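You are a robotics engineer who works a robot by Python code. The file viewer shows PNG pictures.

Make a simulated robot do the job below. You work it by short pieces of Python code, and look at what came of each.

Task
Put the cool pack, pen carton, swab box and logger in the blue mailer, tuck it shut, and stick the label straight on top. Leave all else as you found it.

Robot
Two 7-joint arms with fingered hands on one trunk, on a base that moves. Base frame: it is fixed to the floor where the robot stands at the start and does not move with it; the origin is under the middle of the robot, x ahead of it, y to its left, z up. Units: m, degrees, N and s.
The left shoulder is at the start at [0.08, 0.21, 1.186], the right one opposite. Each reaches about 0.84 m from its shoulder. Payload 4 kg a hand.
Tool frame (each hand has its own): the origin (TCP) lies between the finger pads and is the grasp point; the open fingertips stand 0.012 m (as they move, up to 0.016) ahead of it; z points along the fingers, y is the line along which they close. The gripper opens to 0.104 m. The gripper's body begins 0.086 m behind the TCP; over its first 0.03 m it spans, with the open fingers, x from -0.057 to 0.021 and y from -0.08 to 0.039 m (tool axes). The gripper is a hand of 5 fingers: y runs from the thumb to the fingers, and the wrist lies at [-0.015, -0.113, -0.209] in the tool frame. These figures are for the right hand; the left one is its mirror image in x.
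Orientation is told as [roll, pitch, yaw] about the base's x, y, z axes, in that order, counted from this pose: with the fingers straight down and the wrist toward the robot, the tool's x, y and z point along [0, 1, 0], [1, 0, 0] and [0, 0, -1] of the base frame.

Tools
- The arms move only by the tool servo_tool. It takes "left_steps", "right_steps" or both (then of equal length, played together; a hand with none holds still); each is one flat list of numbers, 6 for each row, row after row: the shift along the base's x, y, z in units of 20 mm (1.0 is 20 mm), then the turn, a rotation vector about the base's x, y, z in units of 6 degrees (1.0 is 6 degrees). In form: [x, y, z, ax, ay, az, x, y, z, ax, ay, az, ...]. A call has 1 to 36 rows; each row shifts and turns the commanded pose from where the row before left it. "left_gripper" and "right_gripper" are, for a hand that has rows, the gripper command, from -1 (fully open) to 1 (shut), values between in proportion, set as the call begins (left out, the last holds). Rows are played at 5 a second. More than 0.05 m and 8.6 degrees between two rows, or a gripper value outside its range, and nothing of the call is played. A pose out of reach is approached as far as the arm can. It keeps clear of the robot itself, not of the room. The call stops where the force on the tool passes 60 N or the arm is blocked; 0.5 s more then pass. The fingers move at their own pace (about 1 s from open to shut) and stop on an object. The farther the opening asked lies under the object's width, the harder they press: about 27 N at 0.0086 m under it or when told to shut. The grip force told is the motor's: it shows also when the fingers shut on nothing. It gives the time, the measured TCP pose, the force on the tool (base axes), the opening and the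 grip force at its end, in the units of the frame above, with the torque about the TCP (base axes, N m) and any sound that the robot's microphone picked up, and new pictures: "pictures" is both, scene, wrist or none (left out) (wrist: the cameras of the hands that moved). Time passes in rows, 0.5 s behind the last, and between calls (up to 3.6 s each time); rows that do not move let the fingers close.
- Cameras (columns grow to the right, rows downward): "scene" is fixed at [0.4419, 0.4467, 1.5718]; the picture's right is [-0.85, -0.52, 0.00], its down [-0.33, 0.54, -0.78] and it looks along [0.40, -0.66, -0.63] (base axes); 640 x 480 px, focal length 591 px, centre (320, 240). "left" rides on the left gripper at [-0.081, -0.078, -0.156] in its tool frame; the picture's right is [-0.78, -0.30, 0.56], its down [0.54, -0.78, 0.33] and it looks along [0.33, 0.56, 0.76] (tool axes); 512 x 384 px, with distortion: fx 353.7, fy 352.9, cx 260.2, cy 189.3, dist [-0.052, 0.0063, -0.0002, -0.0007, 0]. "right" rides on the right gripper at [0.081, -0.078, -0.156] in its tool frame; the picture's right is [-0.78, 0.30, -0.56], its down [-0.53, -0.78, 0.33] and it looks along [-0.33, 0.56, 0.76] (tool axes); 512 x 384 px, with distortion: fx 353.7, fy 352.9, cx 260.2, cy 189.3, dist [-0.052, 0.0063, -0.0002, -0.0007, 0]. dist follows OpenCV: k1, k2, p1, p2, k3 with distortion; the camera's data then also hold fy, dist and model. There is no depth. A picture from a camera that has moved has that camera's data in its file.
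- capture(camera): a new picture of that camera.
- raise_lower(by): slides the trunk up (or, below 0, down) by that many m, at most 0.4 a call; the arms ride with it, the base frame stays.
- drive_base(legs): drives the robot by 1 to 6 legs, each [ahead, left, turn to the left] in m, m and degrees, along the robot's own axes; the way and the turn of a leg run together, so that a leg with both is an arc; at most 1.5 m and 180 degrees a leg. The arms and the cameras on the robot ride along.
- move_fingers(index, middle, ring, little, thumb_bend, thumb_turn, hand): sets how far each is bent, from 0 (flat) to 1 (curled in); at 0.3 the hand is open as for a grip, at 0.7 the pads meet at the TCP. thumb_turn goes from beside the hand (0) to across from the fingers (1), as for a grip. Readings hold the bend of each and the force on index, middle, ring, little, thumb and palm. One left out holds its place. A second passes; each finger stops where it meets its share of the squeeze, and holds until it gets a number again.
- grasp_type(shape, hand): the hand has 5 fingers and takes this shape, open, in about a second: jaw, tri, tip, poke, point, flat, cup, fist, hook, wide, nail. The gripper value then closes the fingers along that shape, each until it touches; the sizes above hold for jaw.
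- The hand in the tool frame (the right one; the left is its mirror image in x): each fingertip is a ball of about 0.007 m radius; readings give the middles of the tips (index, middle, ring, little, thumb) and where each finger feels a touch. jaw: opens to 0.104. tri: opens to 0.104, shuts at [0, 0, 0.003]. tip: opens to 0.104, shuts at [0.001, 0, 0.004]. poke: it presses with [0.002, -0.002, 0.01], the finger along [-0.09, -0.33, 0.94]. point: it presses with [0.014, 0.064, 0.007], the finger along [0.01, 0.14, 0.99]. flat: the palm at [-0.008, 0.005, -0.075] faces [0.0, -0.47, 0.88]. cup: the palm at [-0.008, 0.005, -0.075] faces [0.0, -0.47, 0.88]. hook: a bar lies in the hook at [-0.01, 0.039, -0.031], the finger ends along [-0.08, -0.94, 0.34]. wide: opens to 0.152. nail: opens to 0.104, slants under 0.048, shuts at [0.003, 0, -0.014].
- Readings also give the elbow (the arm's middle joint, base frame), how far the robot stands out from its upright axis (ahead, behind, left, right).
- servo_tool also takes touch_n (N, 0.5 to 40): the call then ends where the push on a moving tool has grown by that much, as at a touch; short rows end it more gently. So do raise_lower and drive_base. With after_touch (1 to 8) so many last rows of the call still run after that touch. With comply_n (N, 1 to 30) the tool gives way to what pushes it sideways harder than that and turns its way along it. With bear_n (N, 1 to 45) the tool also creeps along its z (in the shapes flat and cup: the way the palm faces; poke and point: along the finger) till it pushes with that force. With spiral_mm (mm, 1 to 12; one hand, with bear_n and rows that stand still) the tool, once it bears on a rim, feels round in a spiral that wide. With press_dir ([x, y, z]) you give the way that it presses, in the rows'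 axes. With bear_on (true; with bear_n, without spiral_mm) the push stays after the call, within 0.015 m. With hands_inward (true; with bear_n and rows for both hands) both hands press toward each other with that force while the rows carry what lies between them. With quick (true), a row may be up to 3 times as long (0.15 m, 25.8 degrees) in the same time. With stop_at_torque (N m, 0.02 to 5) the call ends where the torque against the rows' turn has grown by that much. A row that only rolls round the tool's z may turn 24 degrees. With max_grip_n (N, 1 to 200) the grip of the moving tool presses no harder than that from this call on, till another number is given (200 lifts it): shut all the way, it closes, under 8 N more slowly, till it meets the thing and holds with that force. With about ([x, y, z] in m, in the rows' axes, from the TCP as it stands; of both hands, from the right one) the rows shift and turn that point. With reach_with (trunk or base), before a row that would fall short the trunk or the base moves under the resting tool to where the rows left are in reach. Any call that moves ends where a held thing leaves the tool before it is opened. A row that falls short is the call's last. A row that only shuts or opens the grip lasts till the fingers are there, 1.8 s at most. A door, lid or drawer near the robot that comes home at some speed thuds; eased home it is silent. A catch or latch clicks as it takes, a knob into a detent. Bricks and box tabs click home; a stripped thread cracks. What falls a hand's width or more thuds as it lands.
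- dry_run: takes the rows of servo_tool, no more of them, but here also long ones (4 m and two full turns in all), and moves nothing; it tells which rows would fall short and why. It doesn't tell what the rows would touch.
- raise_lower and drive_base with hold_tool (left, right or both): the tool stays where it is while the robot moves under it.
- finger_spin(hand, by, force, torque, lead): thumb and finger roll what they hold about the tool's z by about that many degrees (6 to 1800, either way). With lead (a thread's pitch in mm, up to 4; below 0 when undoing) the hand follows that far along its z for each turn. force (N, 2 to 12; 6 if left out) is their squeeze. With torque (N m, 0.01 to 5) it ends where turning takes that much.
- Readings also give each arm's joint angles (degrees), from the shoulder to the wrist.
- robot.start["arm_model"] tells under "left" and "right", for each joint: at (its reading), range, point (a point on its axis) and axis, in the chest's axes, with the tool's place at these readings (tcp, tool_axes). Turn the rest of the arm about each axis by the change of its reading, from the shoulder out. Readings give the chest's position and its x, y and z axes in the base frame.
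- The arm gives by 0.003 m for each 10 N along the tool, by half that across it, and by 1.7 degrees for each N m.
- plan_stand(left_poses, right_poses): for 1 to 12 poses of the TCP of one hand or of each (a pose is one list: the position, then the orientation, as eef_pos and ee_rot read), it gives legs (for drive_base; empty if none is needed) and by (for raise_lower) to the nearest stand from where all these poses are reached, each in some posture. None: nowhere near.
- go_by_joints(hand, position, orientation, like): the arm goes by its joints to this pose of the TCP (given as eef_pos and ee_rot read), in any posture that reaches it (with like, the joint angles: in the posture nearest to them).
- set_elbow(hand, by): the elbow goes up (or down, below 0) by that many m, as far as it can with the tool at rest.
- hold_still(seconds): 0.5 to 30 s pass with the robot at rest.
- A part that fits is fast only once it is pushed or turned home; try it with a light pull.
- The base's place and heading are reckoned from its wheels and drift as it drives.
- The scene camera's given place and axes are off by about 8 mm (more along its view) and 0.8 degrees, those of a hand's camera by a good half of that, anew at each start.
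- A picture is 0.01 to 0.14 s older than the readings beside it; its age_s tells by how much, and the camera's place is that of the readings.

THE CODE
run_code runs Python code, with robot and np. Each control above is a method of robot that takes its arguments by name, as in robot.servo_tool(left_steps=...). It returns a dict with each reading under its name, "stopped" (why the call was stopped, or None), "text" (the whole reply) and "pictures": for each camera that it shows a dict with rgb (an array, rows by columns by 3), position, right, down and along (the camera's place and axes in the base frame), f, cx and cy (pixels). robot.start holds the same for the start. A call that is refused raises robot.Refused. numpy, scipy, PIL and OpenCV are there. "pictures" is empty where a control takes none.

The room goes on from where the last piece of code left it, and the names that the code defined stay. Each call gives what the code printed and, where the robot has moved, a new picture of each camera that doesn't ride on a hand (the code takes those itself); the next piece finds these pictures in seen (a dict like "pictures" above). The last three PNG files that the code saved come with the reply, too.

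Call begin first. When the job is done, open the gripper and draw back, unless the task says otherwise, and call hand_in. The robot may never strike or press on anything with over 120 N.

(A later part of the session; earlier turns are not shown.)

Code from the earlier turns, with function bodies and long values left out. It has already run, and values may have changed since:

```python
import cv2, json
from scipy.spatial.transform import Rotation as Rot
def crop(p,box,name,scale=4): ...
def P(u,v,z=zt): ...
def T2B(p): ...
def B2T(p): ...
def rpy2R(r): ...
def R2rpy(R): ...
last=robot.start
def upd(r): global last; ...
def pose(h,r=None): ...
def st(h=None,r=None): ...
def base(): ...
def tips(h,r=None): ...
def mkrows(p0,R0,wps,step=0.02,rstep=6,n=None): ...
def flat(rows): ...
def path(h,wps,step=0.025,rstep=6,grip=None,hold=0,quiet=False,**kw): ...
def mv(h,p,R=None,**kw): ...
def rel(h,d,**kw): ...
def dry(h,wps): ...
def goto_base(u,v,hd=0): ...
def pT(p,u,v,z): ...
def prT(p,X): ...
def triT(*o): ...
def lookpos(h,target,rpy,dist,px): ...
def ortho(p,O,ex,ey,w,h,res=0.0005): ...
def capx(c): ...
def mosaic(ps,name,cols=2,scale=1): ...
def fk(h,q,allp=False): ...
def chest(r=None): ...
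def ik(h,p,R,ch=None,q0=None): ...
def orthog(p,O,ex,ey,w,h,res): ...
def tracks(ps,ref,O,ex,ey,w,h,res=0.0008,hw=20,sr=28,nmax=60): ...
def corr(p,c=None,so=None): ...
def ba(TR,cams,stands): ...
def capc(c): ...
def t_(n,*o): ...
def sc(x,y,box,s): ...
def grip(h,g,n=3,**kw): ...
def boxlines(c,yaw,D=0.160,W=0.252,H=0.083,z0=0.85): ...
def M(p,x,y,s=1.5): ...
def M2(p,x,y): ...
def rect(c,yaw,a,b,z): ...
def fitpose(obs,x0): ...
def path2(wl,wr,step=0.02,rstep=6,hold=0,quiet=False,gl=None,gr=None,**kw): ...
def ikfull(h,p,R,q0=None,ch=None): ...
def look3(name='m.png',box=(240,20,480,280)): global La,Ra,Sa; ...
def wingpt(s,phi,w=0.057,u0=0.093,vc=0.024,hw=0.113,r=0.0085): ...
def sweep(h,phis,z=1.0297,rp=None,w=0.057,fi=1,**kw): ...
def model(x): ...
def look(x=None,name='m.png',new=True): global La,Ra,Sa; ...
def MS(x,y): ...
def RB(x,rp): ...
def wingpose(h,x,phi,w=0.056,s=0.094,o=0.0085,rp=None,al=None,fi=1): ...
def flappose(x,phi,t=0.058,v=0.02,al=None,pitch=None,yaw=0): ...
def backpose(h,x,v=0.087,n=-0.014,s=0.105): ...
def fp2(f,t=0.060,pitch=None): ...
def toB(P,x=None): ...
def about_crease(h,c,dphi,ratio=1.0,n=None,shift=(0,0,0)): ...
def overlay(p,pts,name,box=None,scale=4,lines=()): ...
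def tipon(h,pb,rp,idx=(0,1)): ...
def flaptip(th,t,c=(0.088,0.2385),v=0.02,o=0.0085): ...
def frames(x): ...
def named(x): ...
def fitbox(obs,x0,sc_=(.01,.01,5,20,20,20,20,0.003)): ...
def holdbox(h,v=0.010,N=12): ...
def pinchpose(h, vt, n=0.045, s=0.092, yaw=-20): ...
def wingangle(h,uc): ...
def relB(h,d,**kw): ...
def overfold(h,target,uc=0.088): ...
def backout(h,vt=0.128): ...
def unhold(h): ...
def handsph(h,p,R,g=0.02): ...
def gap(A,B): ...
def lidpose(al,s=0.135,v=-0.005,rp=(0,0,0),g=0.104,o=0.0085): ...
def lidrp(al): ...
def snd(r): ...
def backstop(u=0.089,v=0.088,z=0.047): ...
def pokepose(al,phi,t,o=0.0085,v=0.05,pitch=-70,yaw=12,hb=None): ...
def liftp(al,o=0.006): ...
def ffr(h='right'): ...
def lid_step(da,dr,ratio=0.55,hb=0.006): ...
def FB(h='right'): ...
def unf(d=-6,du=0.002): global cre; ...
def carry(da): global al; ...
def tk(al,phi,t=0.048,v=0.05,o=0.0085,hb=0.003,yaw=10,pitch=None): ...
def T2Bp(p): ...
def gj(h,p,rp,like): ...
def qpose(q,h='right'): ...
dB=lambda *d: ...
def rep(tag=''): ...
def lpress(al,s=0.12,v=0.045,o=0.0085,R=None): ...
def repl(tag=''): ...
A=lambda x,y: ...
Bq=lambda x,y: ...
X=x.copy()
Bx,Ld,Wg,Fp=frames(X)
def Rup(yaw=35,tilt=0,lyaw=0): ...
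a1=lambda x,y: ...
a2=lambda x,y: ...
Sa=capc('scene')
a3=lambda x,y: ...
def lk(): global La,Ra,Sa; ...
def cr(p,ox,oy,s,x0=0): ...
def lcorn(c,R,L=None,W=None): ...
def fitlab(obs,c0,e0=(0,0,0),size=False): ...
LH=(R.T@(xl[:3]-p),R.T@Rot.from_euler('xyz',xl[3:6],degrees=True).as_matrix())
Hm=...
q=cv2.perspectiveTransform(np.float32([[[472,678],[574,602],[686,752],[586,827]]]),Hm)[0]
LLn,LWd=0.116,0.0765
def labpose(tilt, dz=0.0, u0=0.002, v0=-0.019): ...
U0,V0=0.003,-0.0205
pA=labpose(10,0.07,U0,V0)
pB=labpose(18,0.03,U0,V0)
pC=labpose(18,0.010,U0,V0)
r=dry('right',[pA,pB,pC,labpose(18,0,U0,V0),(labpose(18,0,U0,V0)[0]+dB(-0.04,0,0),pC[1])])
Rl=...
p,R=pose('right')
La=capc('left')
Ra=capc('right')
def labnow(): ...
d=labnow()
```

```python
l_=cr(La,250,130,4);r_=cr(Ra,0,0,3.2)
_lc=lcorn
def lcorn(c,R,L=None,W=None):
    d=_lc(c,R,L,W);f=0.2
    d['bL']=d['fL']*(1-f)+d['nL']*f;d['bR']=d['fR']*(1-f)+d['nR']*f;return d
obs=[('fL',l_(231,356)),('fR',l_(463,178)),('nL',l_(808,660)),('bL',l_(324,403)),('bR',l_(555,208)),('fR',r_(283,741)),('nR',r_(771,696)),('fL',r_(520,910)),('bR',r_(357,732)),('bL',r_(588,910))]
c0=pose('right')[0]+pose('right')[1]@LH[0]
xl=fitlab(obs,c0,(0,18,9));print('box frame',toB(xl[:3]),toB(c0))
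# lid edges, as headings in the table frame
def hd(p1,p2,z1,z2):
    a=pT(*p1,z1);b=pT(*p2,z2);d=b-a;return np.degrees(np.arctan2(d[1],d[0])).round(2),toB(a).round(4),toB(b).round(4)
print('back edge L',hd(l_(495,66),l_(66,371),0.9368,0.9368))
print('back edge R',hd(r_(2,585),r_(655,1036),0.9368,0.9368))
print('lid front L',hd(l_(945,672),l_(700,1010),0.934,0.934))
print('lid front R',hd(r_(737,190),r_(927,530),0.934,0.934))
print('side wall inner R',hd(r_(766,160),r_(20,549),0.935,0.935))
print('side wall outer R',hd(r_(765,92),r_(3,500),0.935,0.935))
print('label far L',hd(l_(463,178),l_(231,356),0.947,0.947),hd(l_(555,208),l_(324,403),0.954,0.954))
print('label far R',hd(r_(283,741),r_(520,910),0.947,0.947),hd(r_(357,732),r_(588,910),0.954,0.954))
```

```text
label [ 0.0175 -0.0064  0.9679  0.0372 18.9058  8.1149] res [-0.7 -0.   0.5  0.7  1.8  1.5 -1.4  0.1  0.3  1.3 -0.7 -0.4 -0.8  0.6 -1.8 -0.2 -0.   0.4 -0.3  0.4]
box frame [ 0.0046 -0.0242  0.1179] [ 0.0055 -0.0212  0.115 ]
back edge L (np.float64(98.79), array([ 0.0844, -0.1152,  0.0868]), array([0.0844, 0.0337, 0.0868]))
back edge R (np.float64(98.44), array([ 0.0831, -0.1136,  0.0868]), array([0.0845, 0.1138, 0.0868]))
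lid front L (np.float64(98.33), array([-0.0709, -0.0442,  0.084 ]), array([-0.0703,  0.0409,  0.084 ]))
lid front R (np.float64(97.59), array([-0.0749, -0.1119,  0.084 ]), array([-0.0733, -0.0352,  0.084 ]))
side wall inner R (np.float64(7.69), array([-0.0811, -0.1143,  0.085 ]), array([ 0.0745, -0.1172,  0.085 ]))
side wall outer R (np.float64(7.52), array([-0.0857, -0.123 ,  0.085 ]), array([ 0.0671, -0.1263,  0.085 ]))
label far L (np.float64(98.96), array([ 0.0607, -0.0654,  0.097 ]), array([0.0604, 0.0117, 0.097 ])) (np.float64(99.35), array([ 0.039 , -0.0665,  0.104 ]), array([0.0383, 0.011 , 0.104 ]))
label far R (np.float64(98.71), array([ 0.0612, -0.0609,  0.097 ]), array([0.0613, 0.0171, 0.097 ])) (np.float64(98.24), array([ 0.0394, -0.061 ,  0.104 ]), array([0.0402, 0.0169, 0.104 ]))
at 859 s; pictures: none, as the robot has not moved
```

```python
p,R=pose('right')
path('right',[(p+dB(-0.0005,0.003,-0.002),R)],hold=2,quiet=True)
path('right',[(p+dB(-0.0005,0.003,-0.0115),R)],step=0.002,hold=3,touch_n=2.5)
print(last.get('right_touch'),ffr())
def ltip(u,v,z,R=None):
    R=Rl if R is None else R
    return Bx(u,v,z)-R@np.array([-0.0021,0.0032,0.0038]),R
path('left',[ltip(0.049,-0.015,0.135),ltip(0.050,-0.02,0.108)],step=0.012,hold=3,touch_n=3)
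print(toB(tips('left')))
def lk2():
    global La,Ra,Sa
    La=capc('left');Ra=capc('right');Sa=capc('scene')
    mosaic([overlay(La,[],None,(130,84,512,384),2.3,()),overlay(Ra,[],None,(0,54,330,354),2.3,())],'a.png')
lk2()
```

```text
right p [-0.0294 -0.017   0.9692] rpy [ -28.6   67.  -171.8] F [-0.2  0.1 -0.8] w 0.0 gf 10.4 ff [5.1, 4.4, 0.0, 0.1, 9.4, 0.0] q [-8.6, 17.3, -6.1, 104.7, 21.4, -92.8, 169.4]
[[0.008, 0.0, 0.0034], [-0.0094, 0.0004, 0.0027], None, None, [-0.0001, -0.0014, 0.0029]] [5.1 4.4 0.  0.1 9.4 0. ]
left p [0.0606 0.0071 0.9609] rpy [-39.9  -5.2 -16.3] F [0.3 0.3 0.1] w 0.0 gf 0.0 ff [0.1, 0.0, 0.0, 0.0, 0.0, 0.1] q [-7.3, 33.4, 3.4, 71.9, 41.4, -68.3, -2.6]
[[ 0.0481 -0.0208  0.1093]
 [ 0.0588  0.0193  0.1406]
 [ 0.064   0.0363  0.1365]
 [ 0.0682  0.048   0.1332]
 [ 0.0518  0.0049  0.1455]]
at 867 s; pictures: scene, a.png
```

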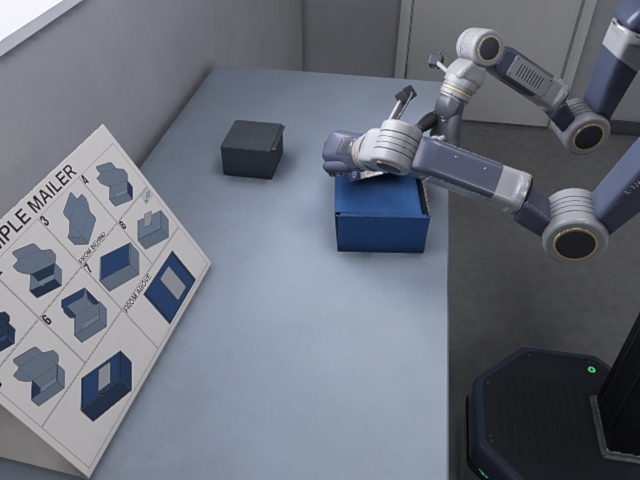

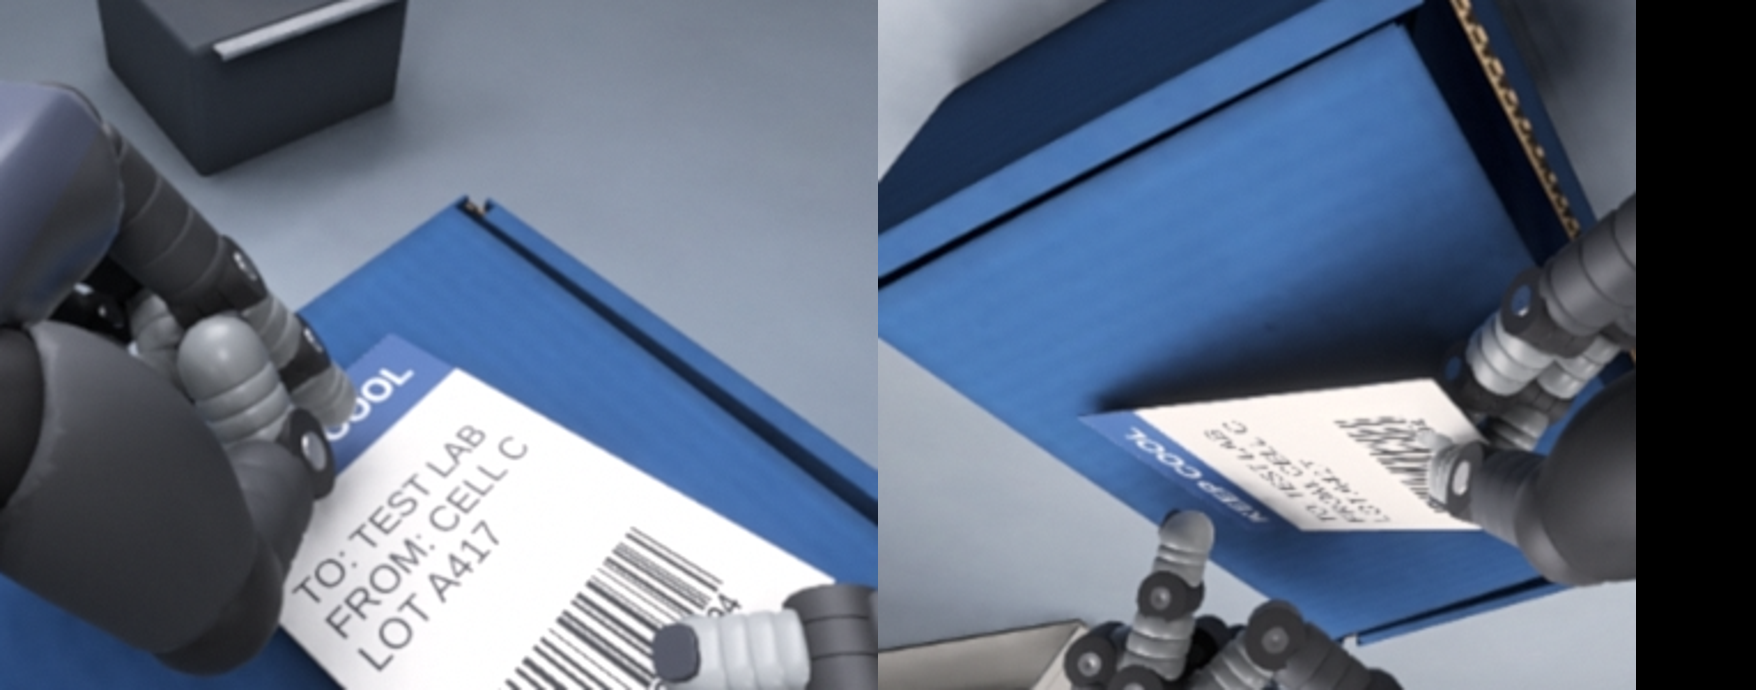

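```python
path('left',[ltip(0.050,-0.02,0.102)],step=0.002,hold=2,quiet=True);repl()
for k in range(8):
    if ffr('left')[0]>1.5: break
    t0=toB(tips('left'))[0]
    path('left',[ltip(0.050,-0.02,0.102-0.0012*(k+1))],step=0.001,hold=2,quiet=True);repl(k)
print(last.get('left_touch'),ffr());lk2()
```

```text
Ltip [ 0.0472 -0.0178  0.1026] F [-0.5  0.1 -0.6] ff [0.1 0.  0.1 0.  0. ] R 5.3
0 Ltip [ 0.0483 -0.0185  0.1021] F [-0.4 -0.  -0.1] ff [0. 0. 0. 0. 0.] R 5.2
1 Ltip [ 0.0469 -0.0173  0.0978] F [0.9 0.7 0.2] ff [0.  0.1 0.  0.  0. ] R 5.2
2 Ltip [ 0.0478 -0.0195  0.0984] F [-0.9  0.5  0. ] ff [0.  0.  0.1 0.1 0. ] R 5.2
3 Ltip [ 0.0493 -0.0188  0.0967] F [ 0.  -0.1 -0.5] ff [0.6 0.  0.  0.  0. ] R 5.7
4 Ltip [ 0.0468 -0.0165  0.0966] F [0.4 0.8 0.1] ff [0.3 0.  0.  0.1 0. ] R 5.4
5 Ltip [ 0.0471 -0.019   0.0974] F [0.3 0.2 2. ] ff [1.7 0.  0.  0.1 0. ] R 5.9
[[0.003, 0.0037, 0.0094], None, None, None, None] [5.9 3.4 0.1 0.  9.  0.1]
at 876 s; pictures: scene, a.png
```

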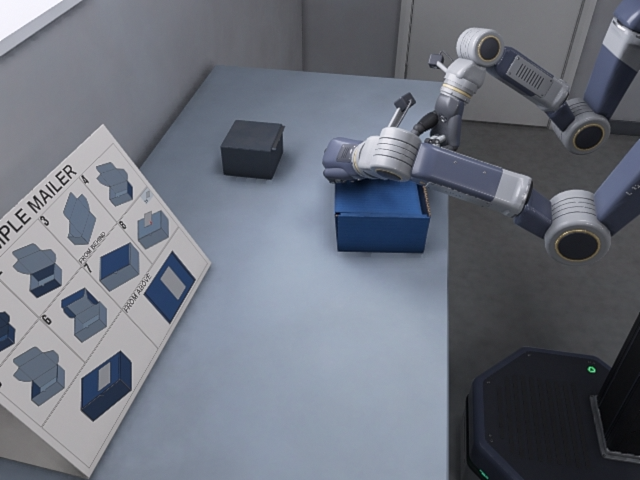

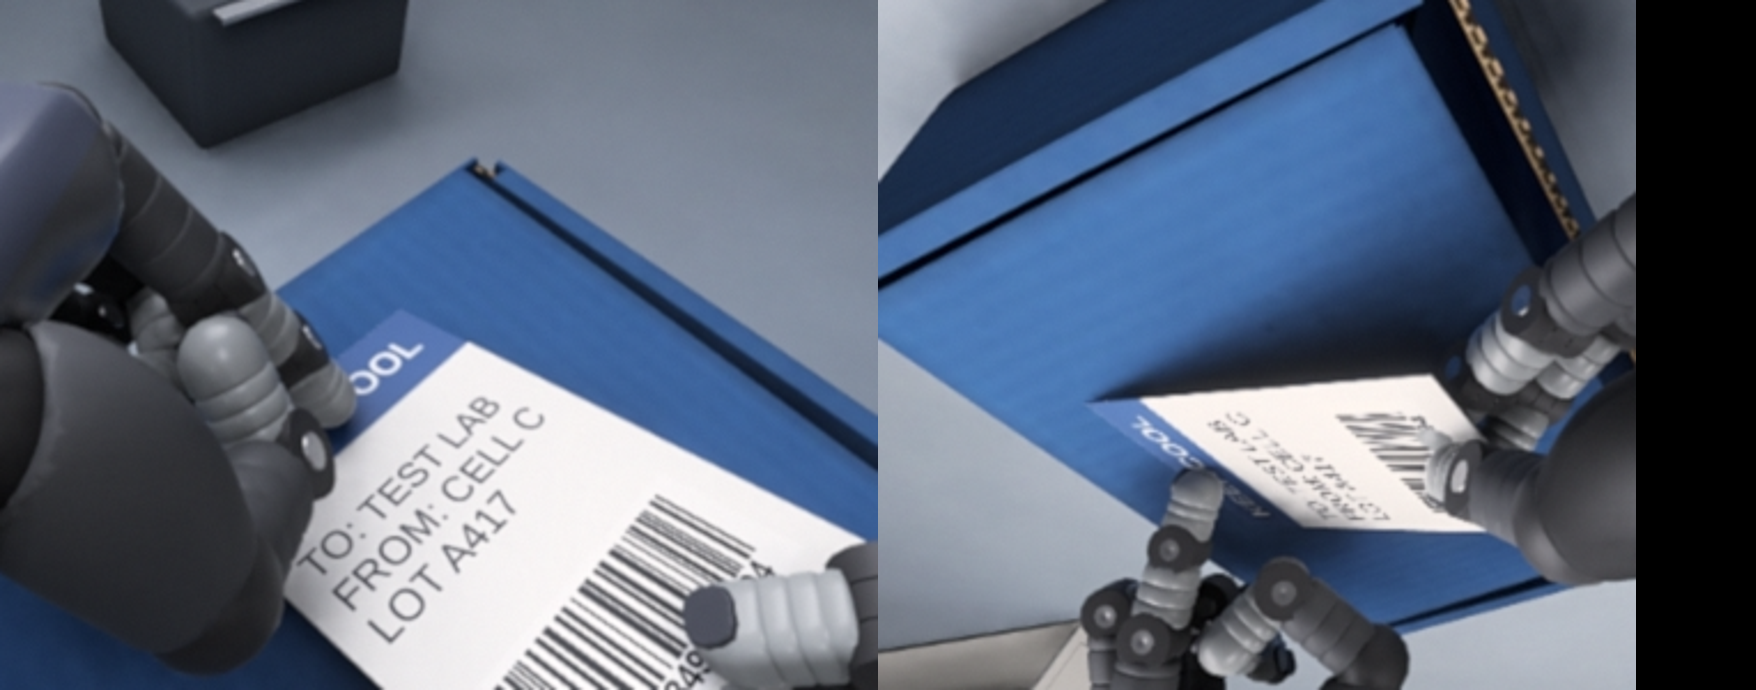

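```python
l_=cr(La,130,84,2.3);r_=cr(Ra,0,54,2.3,878)
obs=[('fR',l_(400,309)),('bR',l_(470,342)),('fR',r_(1088,401)),('bR',r_(1140,398)),('bL',r_(1306,529)),('nR',r_(1432,375))]
xl=fitlab(obs,c0,(0,18,9));print(toB(xl[:3]))
print('far R',hd(r_(1140,398),r_(1306,529),0.944,0.944),'back edge',hd(r_(879,340),r_(1340,640),0.9368,0.9368))
print(last['right_bend'])
```

```text
label [ 0.0142 -0.003   0.9565  0.822  19.5719  9.5123] res [ 0.5  0.5  0.1  1.3 -0.9  0.7 -0.3  0.2 -0.1 -0.  -0.3  0. ]
[ 0.0018 -0.0203  0.1065]
far R (np.float64(98.26), array([ 0.0349, -0.0579,  0.094 ]), array([0.0356, 0.0203, 0.094 ])) back edge (np.float64(98.93), array([ 0.0831, -0.1029,  0.0868]), array([0.0826, 0.113 , 0.0868]))
[0.7, 0.71, 1.0, 1.0, 0.7, 1.0]
at 876 s; pictures: none, as the robot has not moved
```

```python
r=upd(robot.move_fingers(thumb_bend=0.5,hand='right'));st('right');print(toB(tips('right')),ffr('left'),last['right_bend']);snd(r)
lk2()
```

```text
right p [-0.0294 -0.0172  0.9694] rpy [ -28.7   67.1 -171.9] F [-0.1  0.5 -0.7] w 0.0236 gf 0.0 ff [0.1, 0.0, 0.1, 0.1, 0.0, 0.1] q [-8.6, 17.3, -6.1, 104.7, 21.4, -92.9, 169.5]
[[-0.0362 -0.0337  0.1131]
 [-0.0471 -0.0173  0.1144]
 [-0.1051 -0.0366  0.1502]
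 [-0.1144 -0.0288  0.1559]
 [-0.0282 -0.0231  0.1482]] [1.4 0.1 0.  0.  0.  0. ] [0.69, 0.71, 1.0, 1.0, 0.54, 1.0]
[]
at 877 s; pictures: scene, a.png
```

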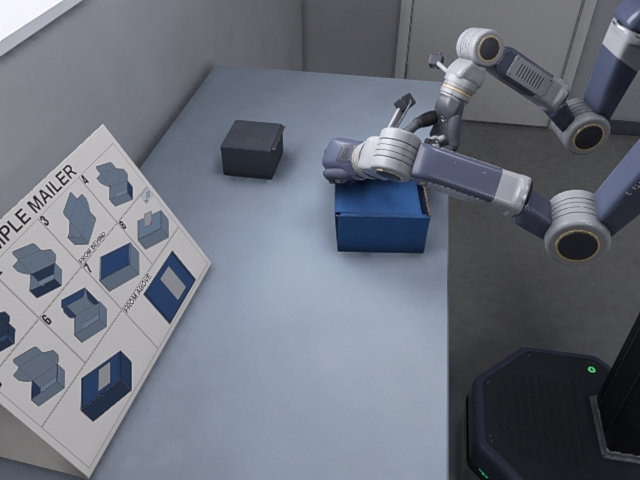

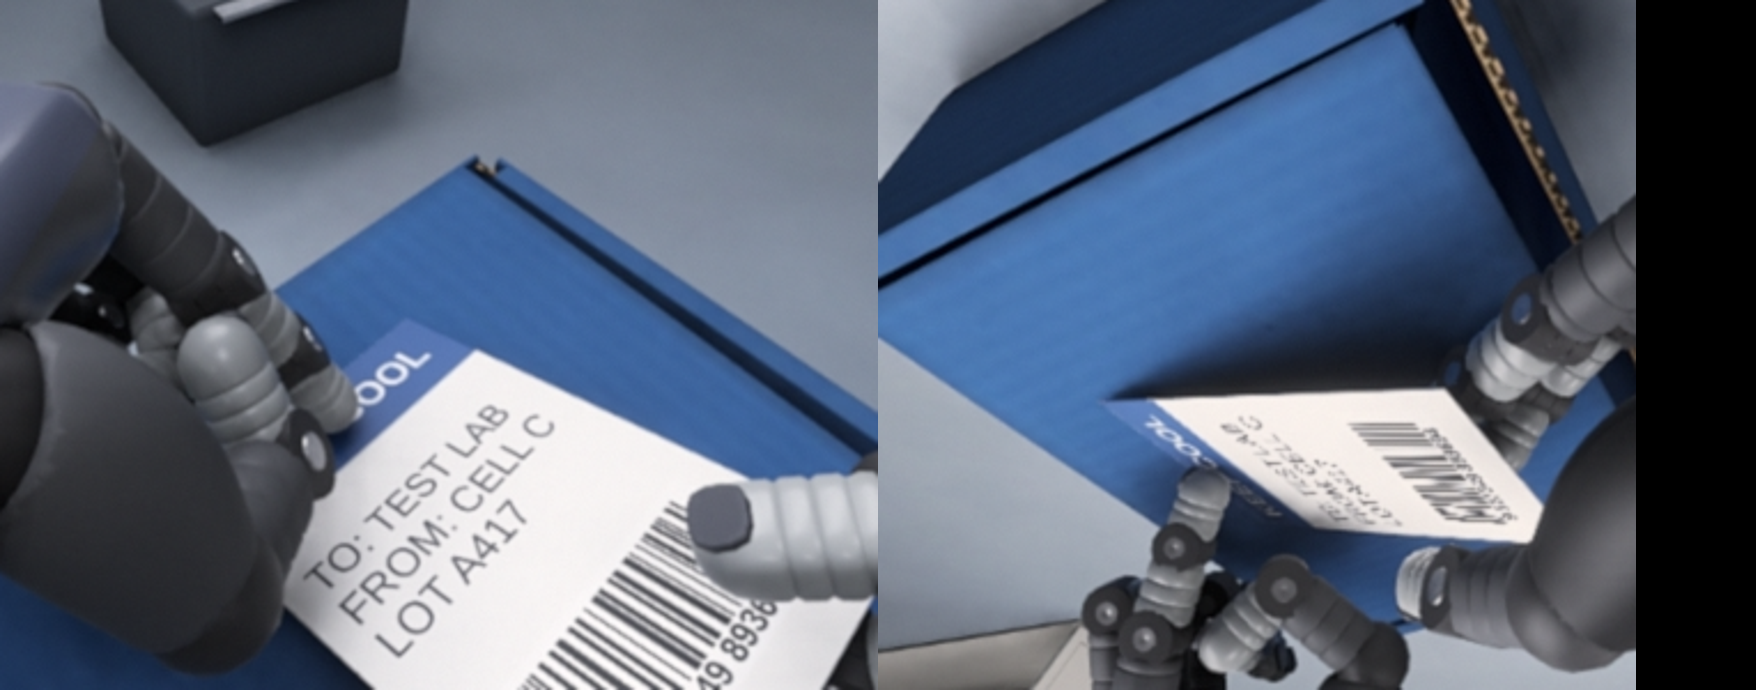

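```python
l_=cr(La,130,84,2.3);r_=cr(Ra,0,54,2.3,878)
obs=[('fR',l_(408,318)),('bR',l_(476,350)),('fR',r_(1105,401)),('bR',r_(1156,398)),('bL',r_(1320,528)),('nR',r_(1444,388))]
xl=fitlab(obs,c0,(0,18,9));print(toB(xl[:3]))
print('far R',hd(r_(1156,398),r_(1320,528),0.944,0.944))
overlay(La,[],'a.png',(180,150,512,384),3.2,())
overlay(Ra,[],'b.png',(70,180,330,330),4,())
```

```text
label [ 0.0103 -0.0023  0.9584  0.8448 21.9994 10.2292] res [-0.6  0.3  0.5  0.4 -0.9 -0.3 -0.5  0.2  0.5  0.2  0.2  0.1]
[-0.0019 -0.019   0.1084]
far R (np.float64(98.75), array([ 0.0316, -0.0557,  0.094 ]), array([0.0316, 0.0223, 0.094 ]))
at 877 s; pictures: a.png, b.png
```

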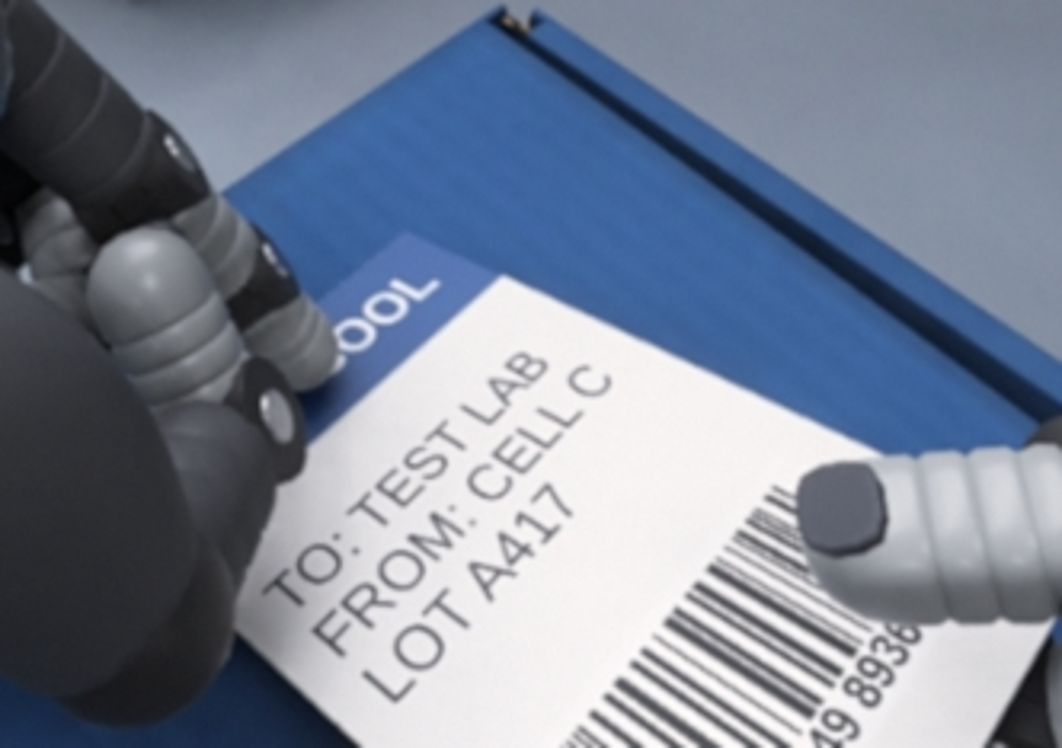

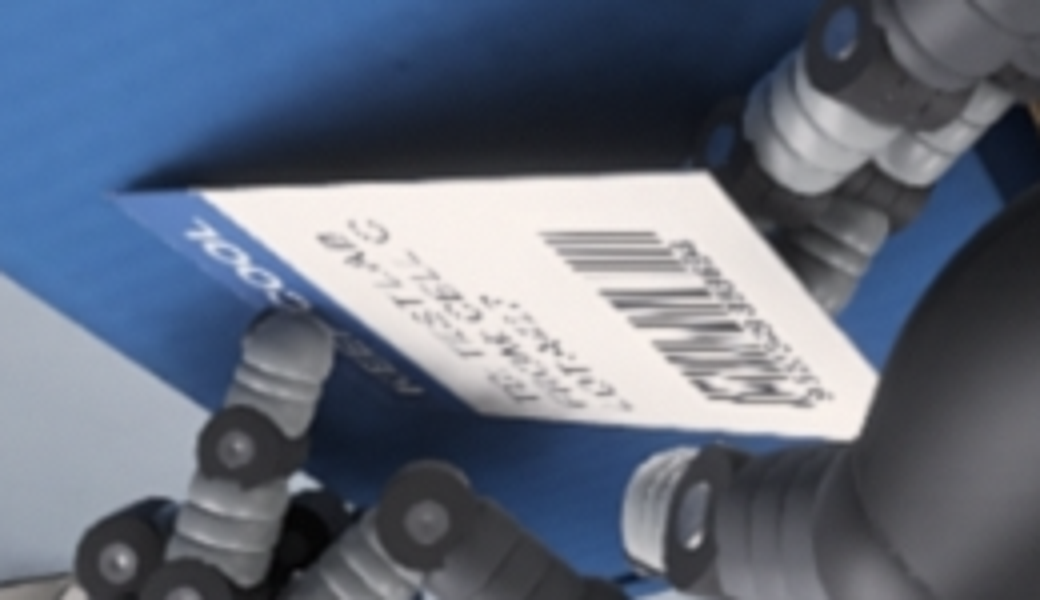

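```python
p,R=pose('left')
path('left',[(p+dB(0.007,-0.0005,-0.0008),R)],step=0.001,hold=3,quiet=True);repl()
La=capc('left');Ra=capc('right')
overlay(La,[],'a.png',(180,150,512,384),3.2,())
overlay(Ra,[],'b.png',(70,180,330,330),4,())
```

```text
Ltip [ 0.0554 -0.0212  0.0945] F [ 0.3  0.5 -0.8] ff [0.  0.  0.  0.  0.1] R 0.0
at 879 s; pictures: scene, a.png, b.png
```

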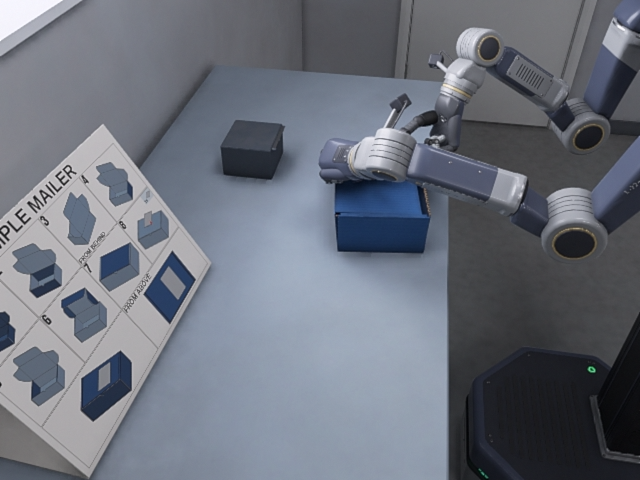

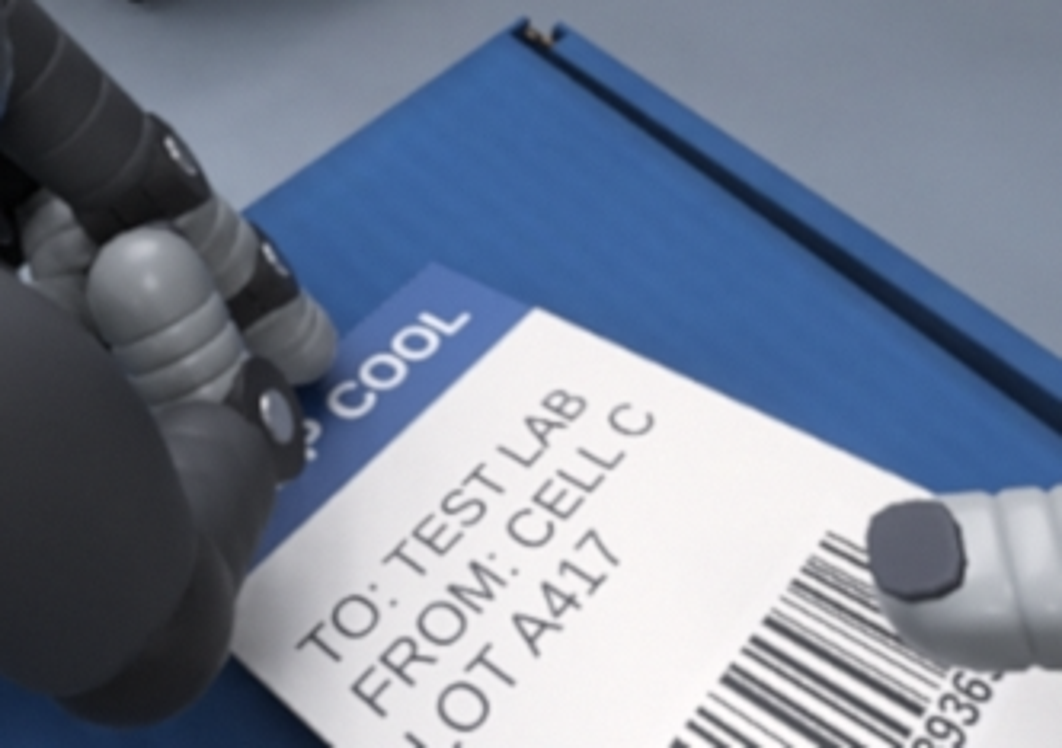

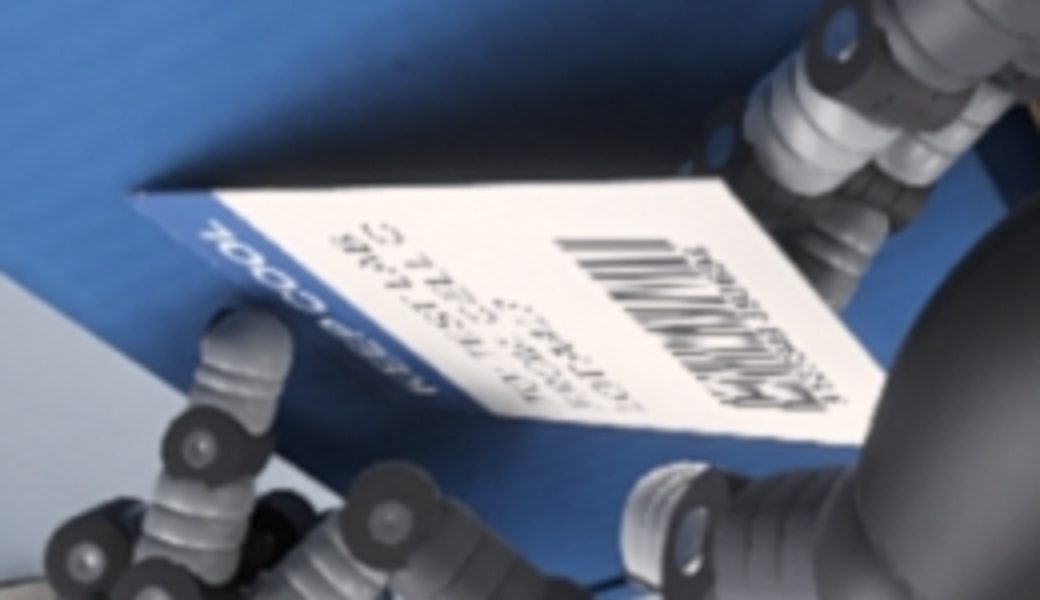

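```python
path('left',[ltip(0.060,-0.02,0.104),ltip(0.04,0.05,0.145)],step=0.008,hold=2,quiet=True)
p,R=pose('right')
path('right',[(p+dB(0.010,0,0),R)],step=0.002,hold=3)
La=capc('left');Ra=capc('right')
overlay(La,[],'a.png',(220,110,512,384),3.6,())
overlay(Ra,[],'b.png',(70,180,330,330),4,())
```

```text
right p [-0.0206 -0.016   0.9713] rpy [ -28.7   67.1 -171.9] F [-1.  -0.4  0.4] w 0.0244 gf 0.0 ff [0.0, 0.0, 0.1, 0.0, 0.0, 0.0] q [-8.6, 18.9, -6.0, 102.9, 21.6, -92.6, 169.3]
at 884 s; pictures: scene, a.png, b.png
```

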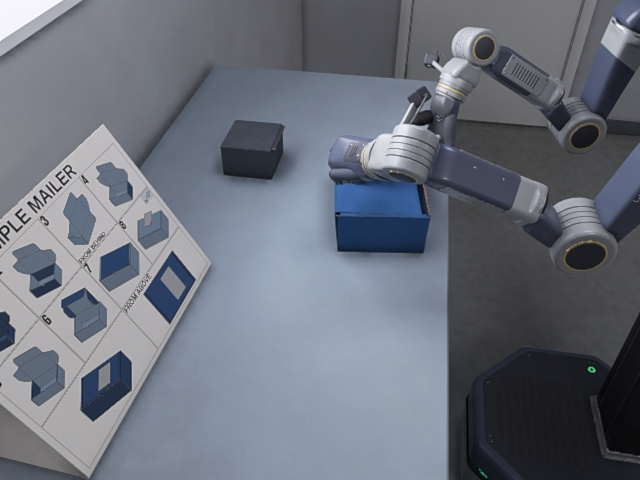

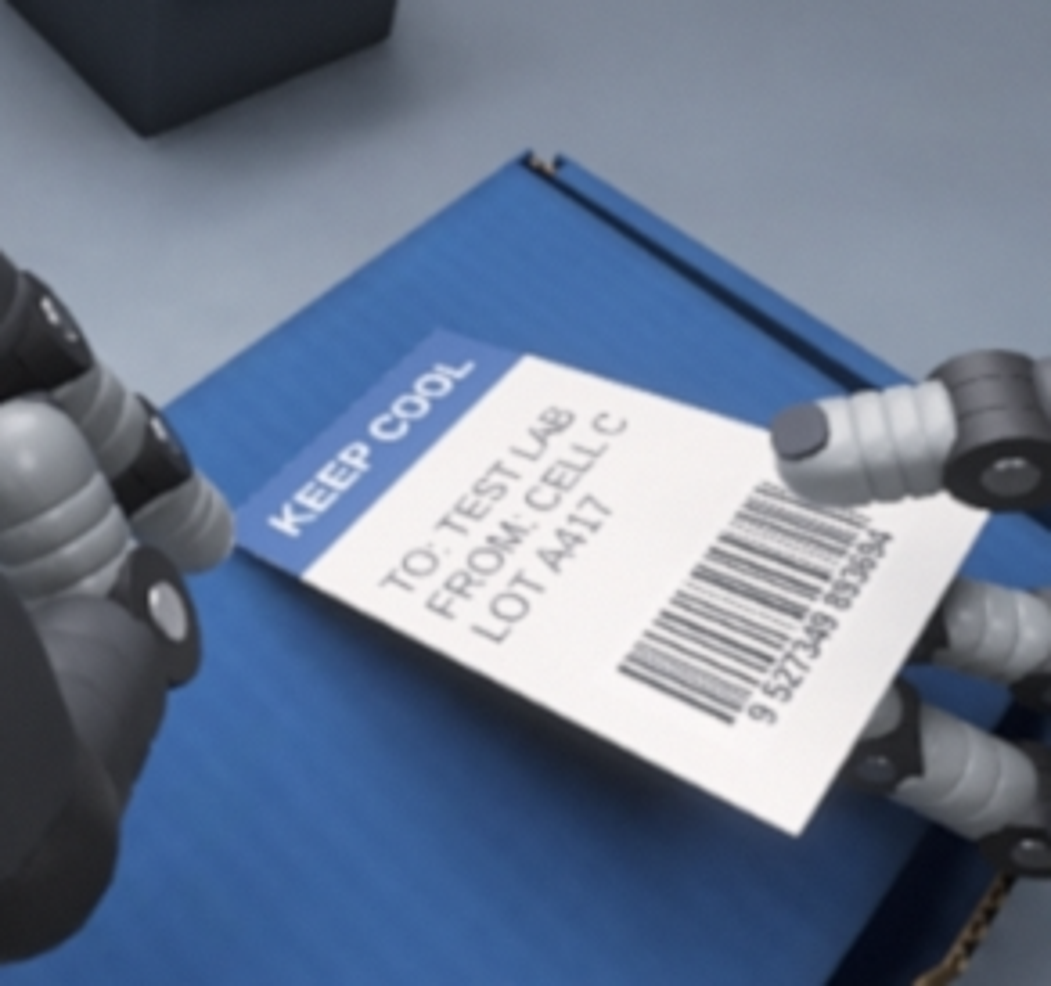

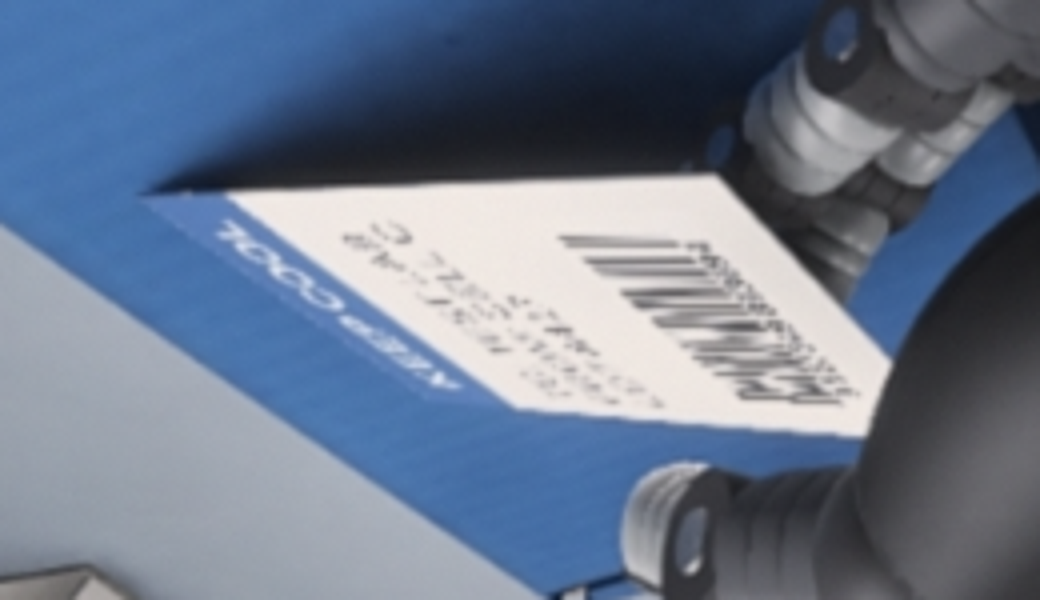

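```python
l_=cr(La,220,110,3.6);r_=cr(Ra,70,180,4)
obs=[('fR',l_(436,327)),('bR',l_(527,354)),('bL',l_(301,579)),('nL',l_(798,836)),('fR',r_(140,198)),('bR',r_(222,194)),('bL',r_(516,408)),('nR',r_(719,175))]
xl=fitlab(obs,c0,(0,18,9));print(toB(xl[:3]))
d=lcorn(xl[:3],Rot.from_euler('xyz',xl[3:6],degrees=True).as_matrix());print({k:toB(v).round(4) for k,v in d.items()})
print('L',hd(l_(527,354),l_(301,579),0.946,0.946),hd(l_(520,155),l_(165,408),0.9368,0.9368))
print('R',hd(r_(222,194),r_(516,408),0.946,0.946),hd(r_(0,220),r_(540,595),0.9368,0.9368))
print(toB(tips('right')))
```

```text
label [ 0.0167  0.0004  0.9585  1.1242 23.125  11.715 ] res [ 1.1  1.4  0.4  1.8 -1.3 -0.5  1.4  3.  -1.9 -0.9 -0.7 -0.4 -1.1  1.7 -2.1  1. ]
[ 0.0048 -0.0173  0.1085]
{'fL': array([0.0564, 0.0237, 0.0864]), 'fR': array([ 0.0597, -0.0528,  0.085 ]), 'nR': array([-0.0468, -0.0582,  0.1306]), 'nL': array([-0.0502,  0.0182,  0.132 ]), 'bL': array([0.0351, 0.0226, 0.0955]), 'bR': array([ 0.0384, -0.0538,  0.0942])}
L (np.float64(102.59), array([ 0.0391, -0.0536,  0.096 ]), array([0.0341, 0.0223, 0.096 ])) (np.float64(98.66), array([ 0.0836, -0.1143,  0.0868]), array([0.0838, 0.0102, 0.0868]))
R (np.float64(101.76), array([ 0.0365, -0.0549,  0.096 ]), array([0.0326, 0.0203, 0.096 ])) (np.float64(97.81), array([ 0.0808, -0.06  ,  0.0868]), array([0.0836, 0.1087, 0.0868]))
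[[-0.0274 -0.0338  0.115 ]
 [-0.0383 -0.0174  0.1163]
 [-0.0963 -0.0368  0.1521]
 [-0.1055 -0.0289  0.1578]
 [-0.0201 -0.0233  0.1522]]
at 884 s; pictures: none, as the robot has not moved
```

```python
grip('right',1,12,max_grip_n=3)
print(toB(tips('right')),last.get('right_touch'))
La=capc('left');Ra=capc('right')
overlay(La,[],'a.png',(220,110,512,384),3.6,())
overlay(Ra,[],'b.png',(70,180,330,330),4,())
```

```text
right p [-0.0206 -0.016   0.9713] rpy [ -28.7   67.1 -171.9] F [-0.   0.2  0.4] w 0.0 gf 2.7 ff [1.4, 1.6, 0.1, 0.1, 2.9, 0.0] q [-8.6, 18.9, -6.0, 102.9, 21.6, -92.6, 169.3]
[[-0.0291 -0.0346  0.1159]
 [-0.0368 -0.0184  0.1193]
 [-0.0921 -0.0344  0.1523]
 [-0.1018 -0.027   0.1568]
 [-0.0278 -0.0263  0.1281]] [[0.0092, -0.0019, 0.0026], [-0.0089, -0.0027, 0.0037], None, None, [0.0003, -0.0034, 0.0048]]
at 887 s; pictures: scene, a.png, b.png
```

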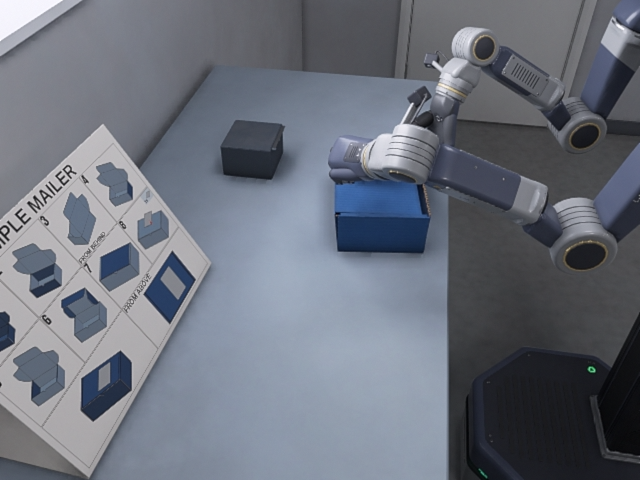

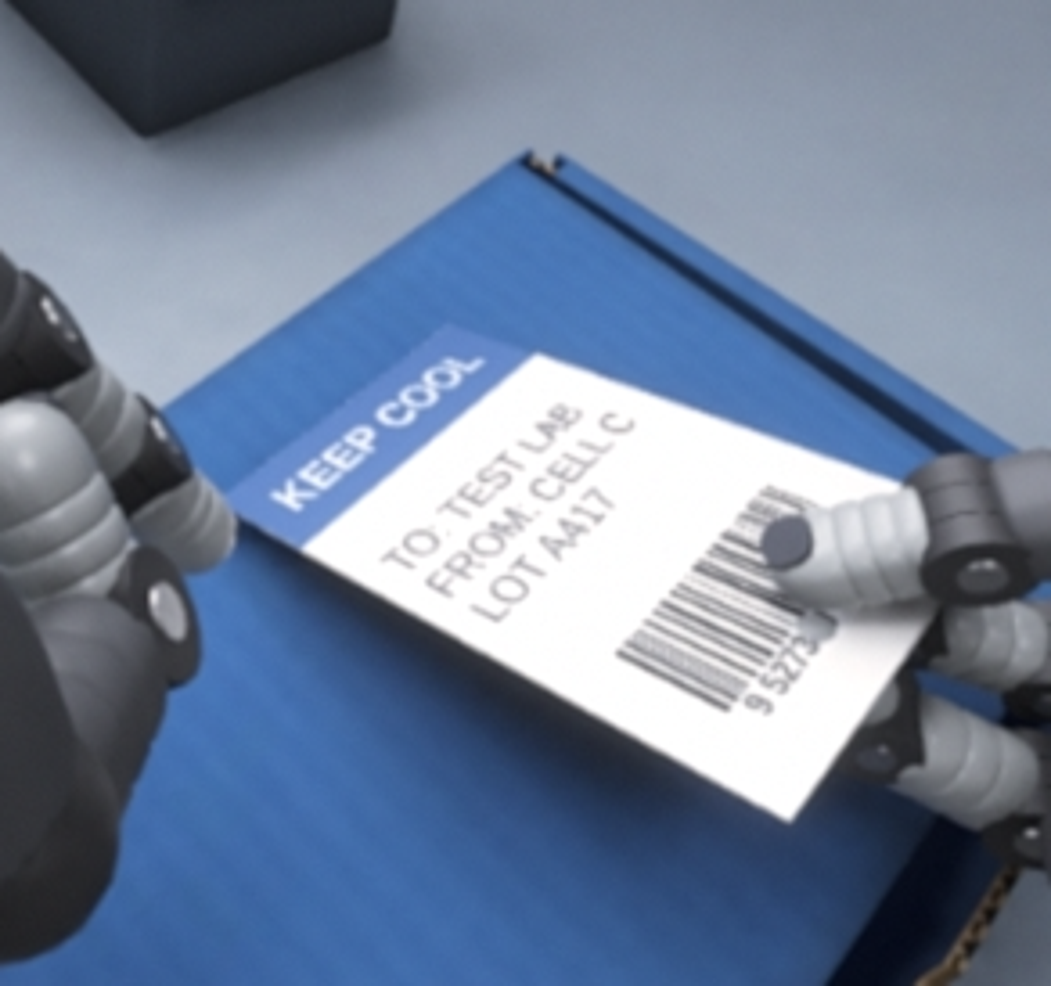

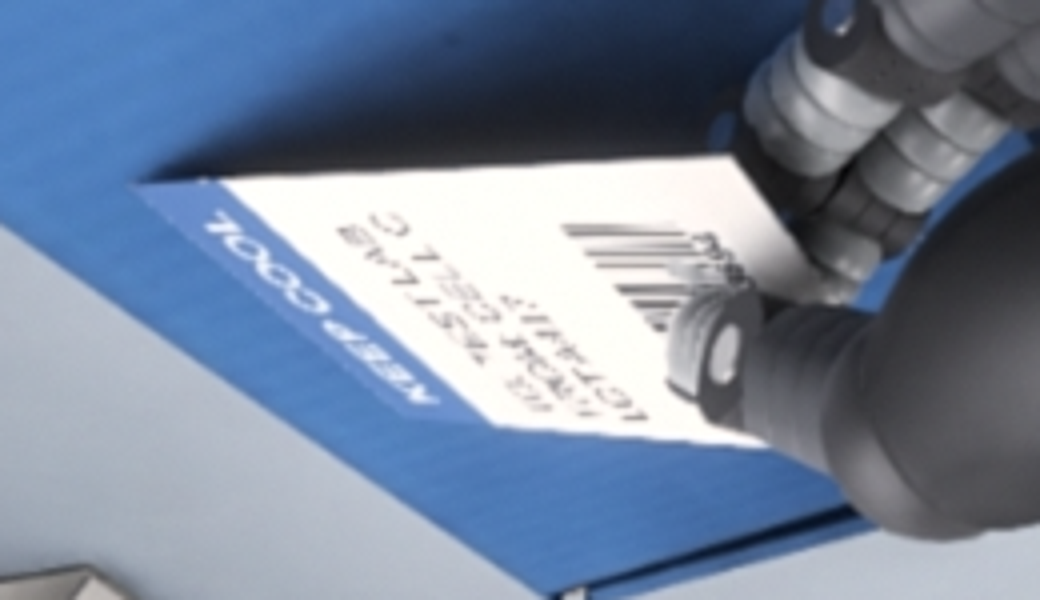

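```python
l_=cr(La,220,110,3.6);r_=cr(Ra,70,180,4)
obs=[('fR',l_(448,323)),('bR',l_(537,353)),('bL',l_(301,550)),('nL',l_(791,822)),('fR',r_(127,186)),('bR',r_(216,180)),('bL',r_(496,424)),('nR',r_(731,154))]
xl=fitlab(obs,c0,(0,18,9));print(toB(xl[:3]))
p,R=pose('right');LH=(R.T@(xl[:3]-p),R.T@Rot.from_euler('xyz',xl[3:6],degrees=True).as_matrix())
print({k:toB(v).round(4) for k,v in labnow().items()})
X[2]=8.55;Bx=frames(X)[0]
tgt=labpose(19,0.002,0.005,-0.0205);print(toB(tgt[0])-toB(p),Rot.from_matrix(tgt[1]@R.T).as_rotvec(degrees=True),ikfull('right',*tgt))
print([toB(tgt[0]+tgt[1]@np.array(a)).round(3) for a in [(0.009,0.027,-0.018),(0.009,0.042,-0.04),(-0.011,0.042,-0.04),(-0.045,0.038,-0.035)]])
```

```text
label [ 0.0176 -0.001   0.9592  4.3682 21.812  10.0292] res [ 0.9  1.1  0.4  1.6 -1.1 -0.3  1.3  2.6 -1.2 -0.9 -0.5 -0.3 -1.6  1.5 -1.8  0.9]
[ 0.0054 -0.0188  0.1092]
{'fL': array([0.0595, 0.0205, 0.0904]), 'fR': array([ 0.059 , -0.0558,  0.085 ]), 'nR': array([-0.0487, -0.0582,  0.1281]), 'nL': array([-0.0482,  0.0182,  0.1335]), 'bL': array([0.038, 0.02 , 0.099]), 'bR': array([ 0.0375, -0.0563,  0.0936])}
[ 0.0021 -0.0009 -0.0025] [-3.587  -3.4346  0.0449] (array([ -9.,  18.,  -8., 103.,  17., -90., 168.]), 0.0, 'elbow', array([-0.382, -0.186,  0.976]), 'wrist', array([-0.147, -0.11 ,  1.147]))
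[array([-0.053, -0.047,  0.099]), array([-0.076, -0.058,  0.092]), array([-0.085, -0.04 ,  0.094]), array([-0.094, -0.007,  0.099])]
at 887 s; pictures: none, as the robot has not moved
```

```python
path('right',[(p+dB(0,0,0.004),R),labpose(19,0.005,0.005,-0.0205)],step=0.002,rstep=1.5,hold=2,quiet=True)
path('right',[labpose(19,0.0003,0.005,-0.0205)],step=0.0015,hold=3)
print({k:toB(v).round(4) for k,v in labnow().items()})
La=capc('left');Ra=capc('right')
overlay(La,[],'a.png',(220,110,512,384),3.6,())
overlay(Ra,[],'b.png',(70,180,330,330),4,())
```

```text
right p [-0.0187 -0.0155  0.9678] rpy [ -17.4   69.8 -161.7] F [ 1.  -0.9  0.2] w 0.0 gf 3.0 ff [1.4, 2.0, 0.0, 0.0, 3.3, 0.0] q [-9.7, 17.4, -7.7, 103.7, 16.5, -89.4, 169.0]
{'fL': array([0.0633, 0.0184, 0.0886]), 'fR': array([ 0.0628, -0.0581,  0.0884]), 'nR': array([-0.047 , -0.0575,  0.1259]), 'nL': array([-0.0465,  0.019 ,  0.1261]), 'bL': array([0.0413, 0.0185, 0.0961]), 'bR': array([ 0.0408, -0.058 ,  0.0959])}
at 890 s; pictures: scene, a.png, b.png
```

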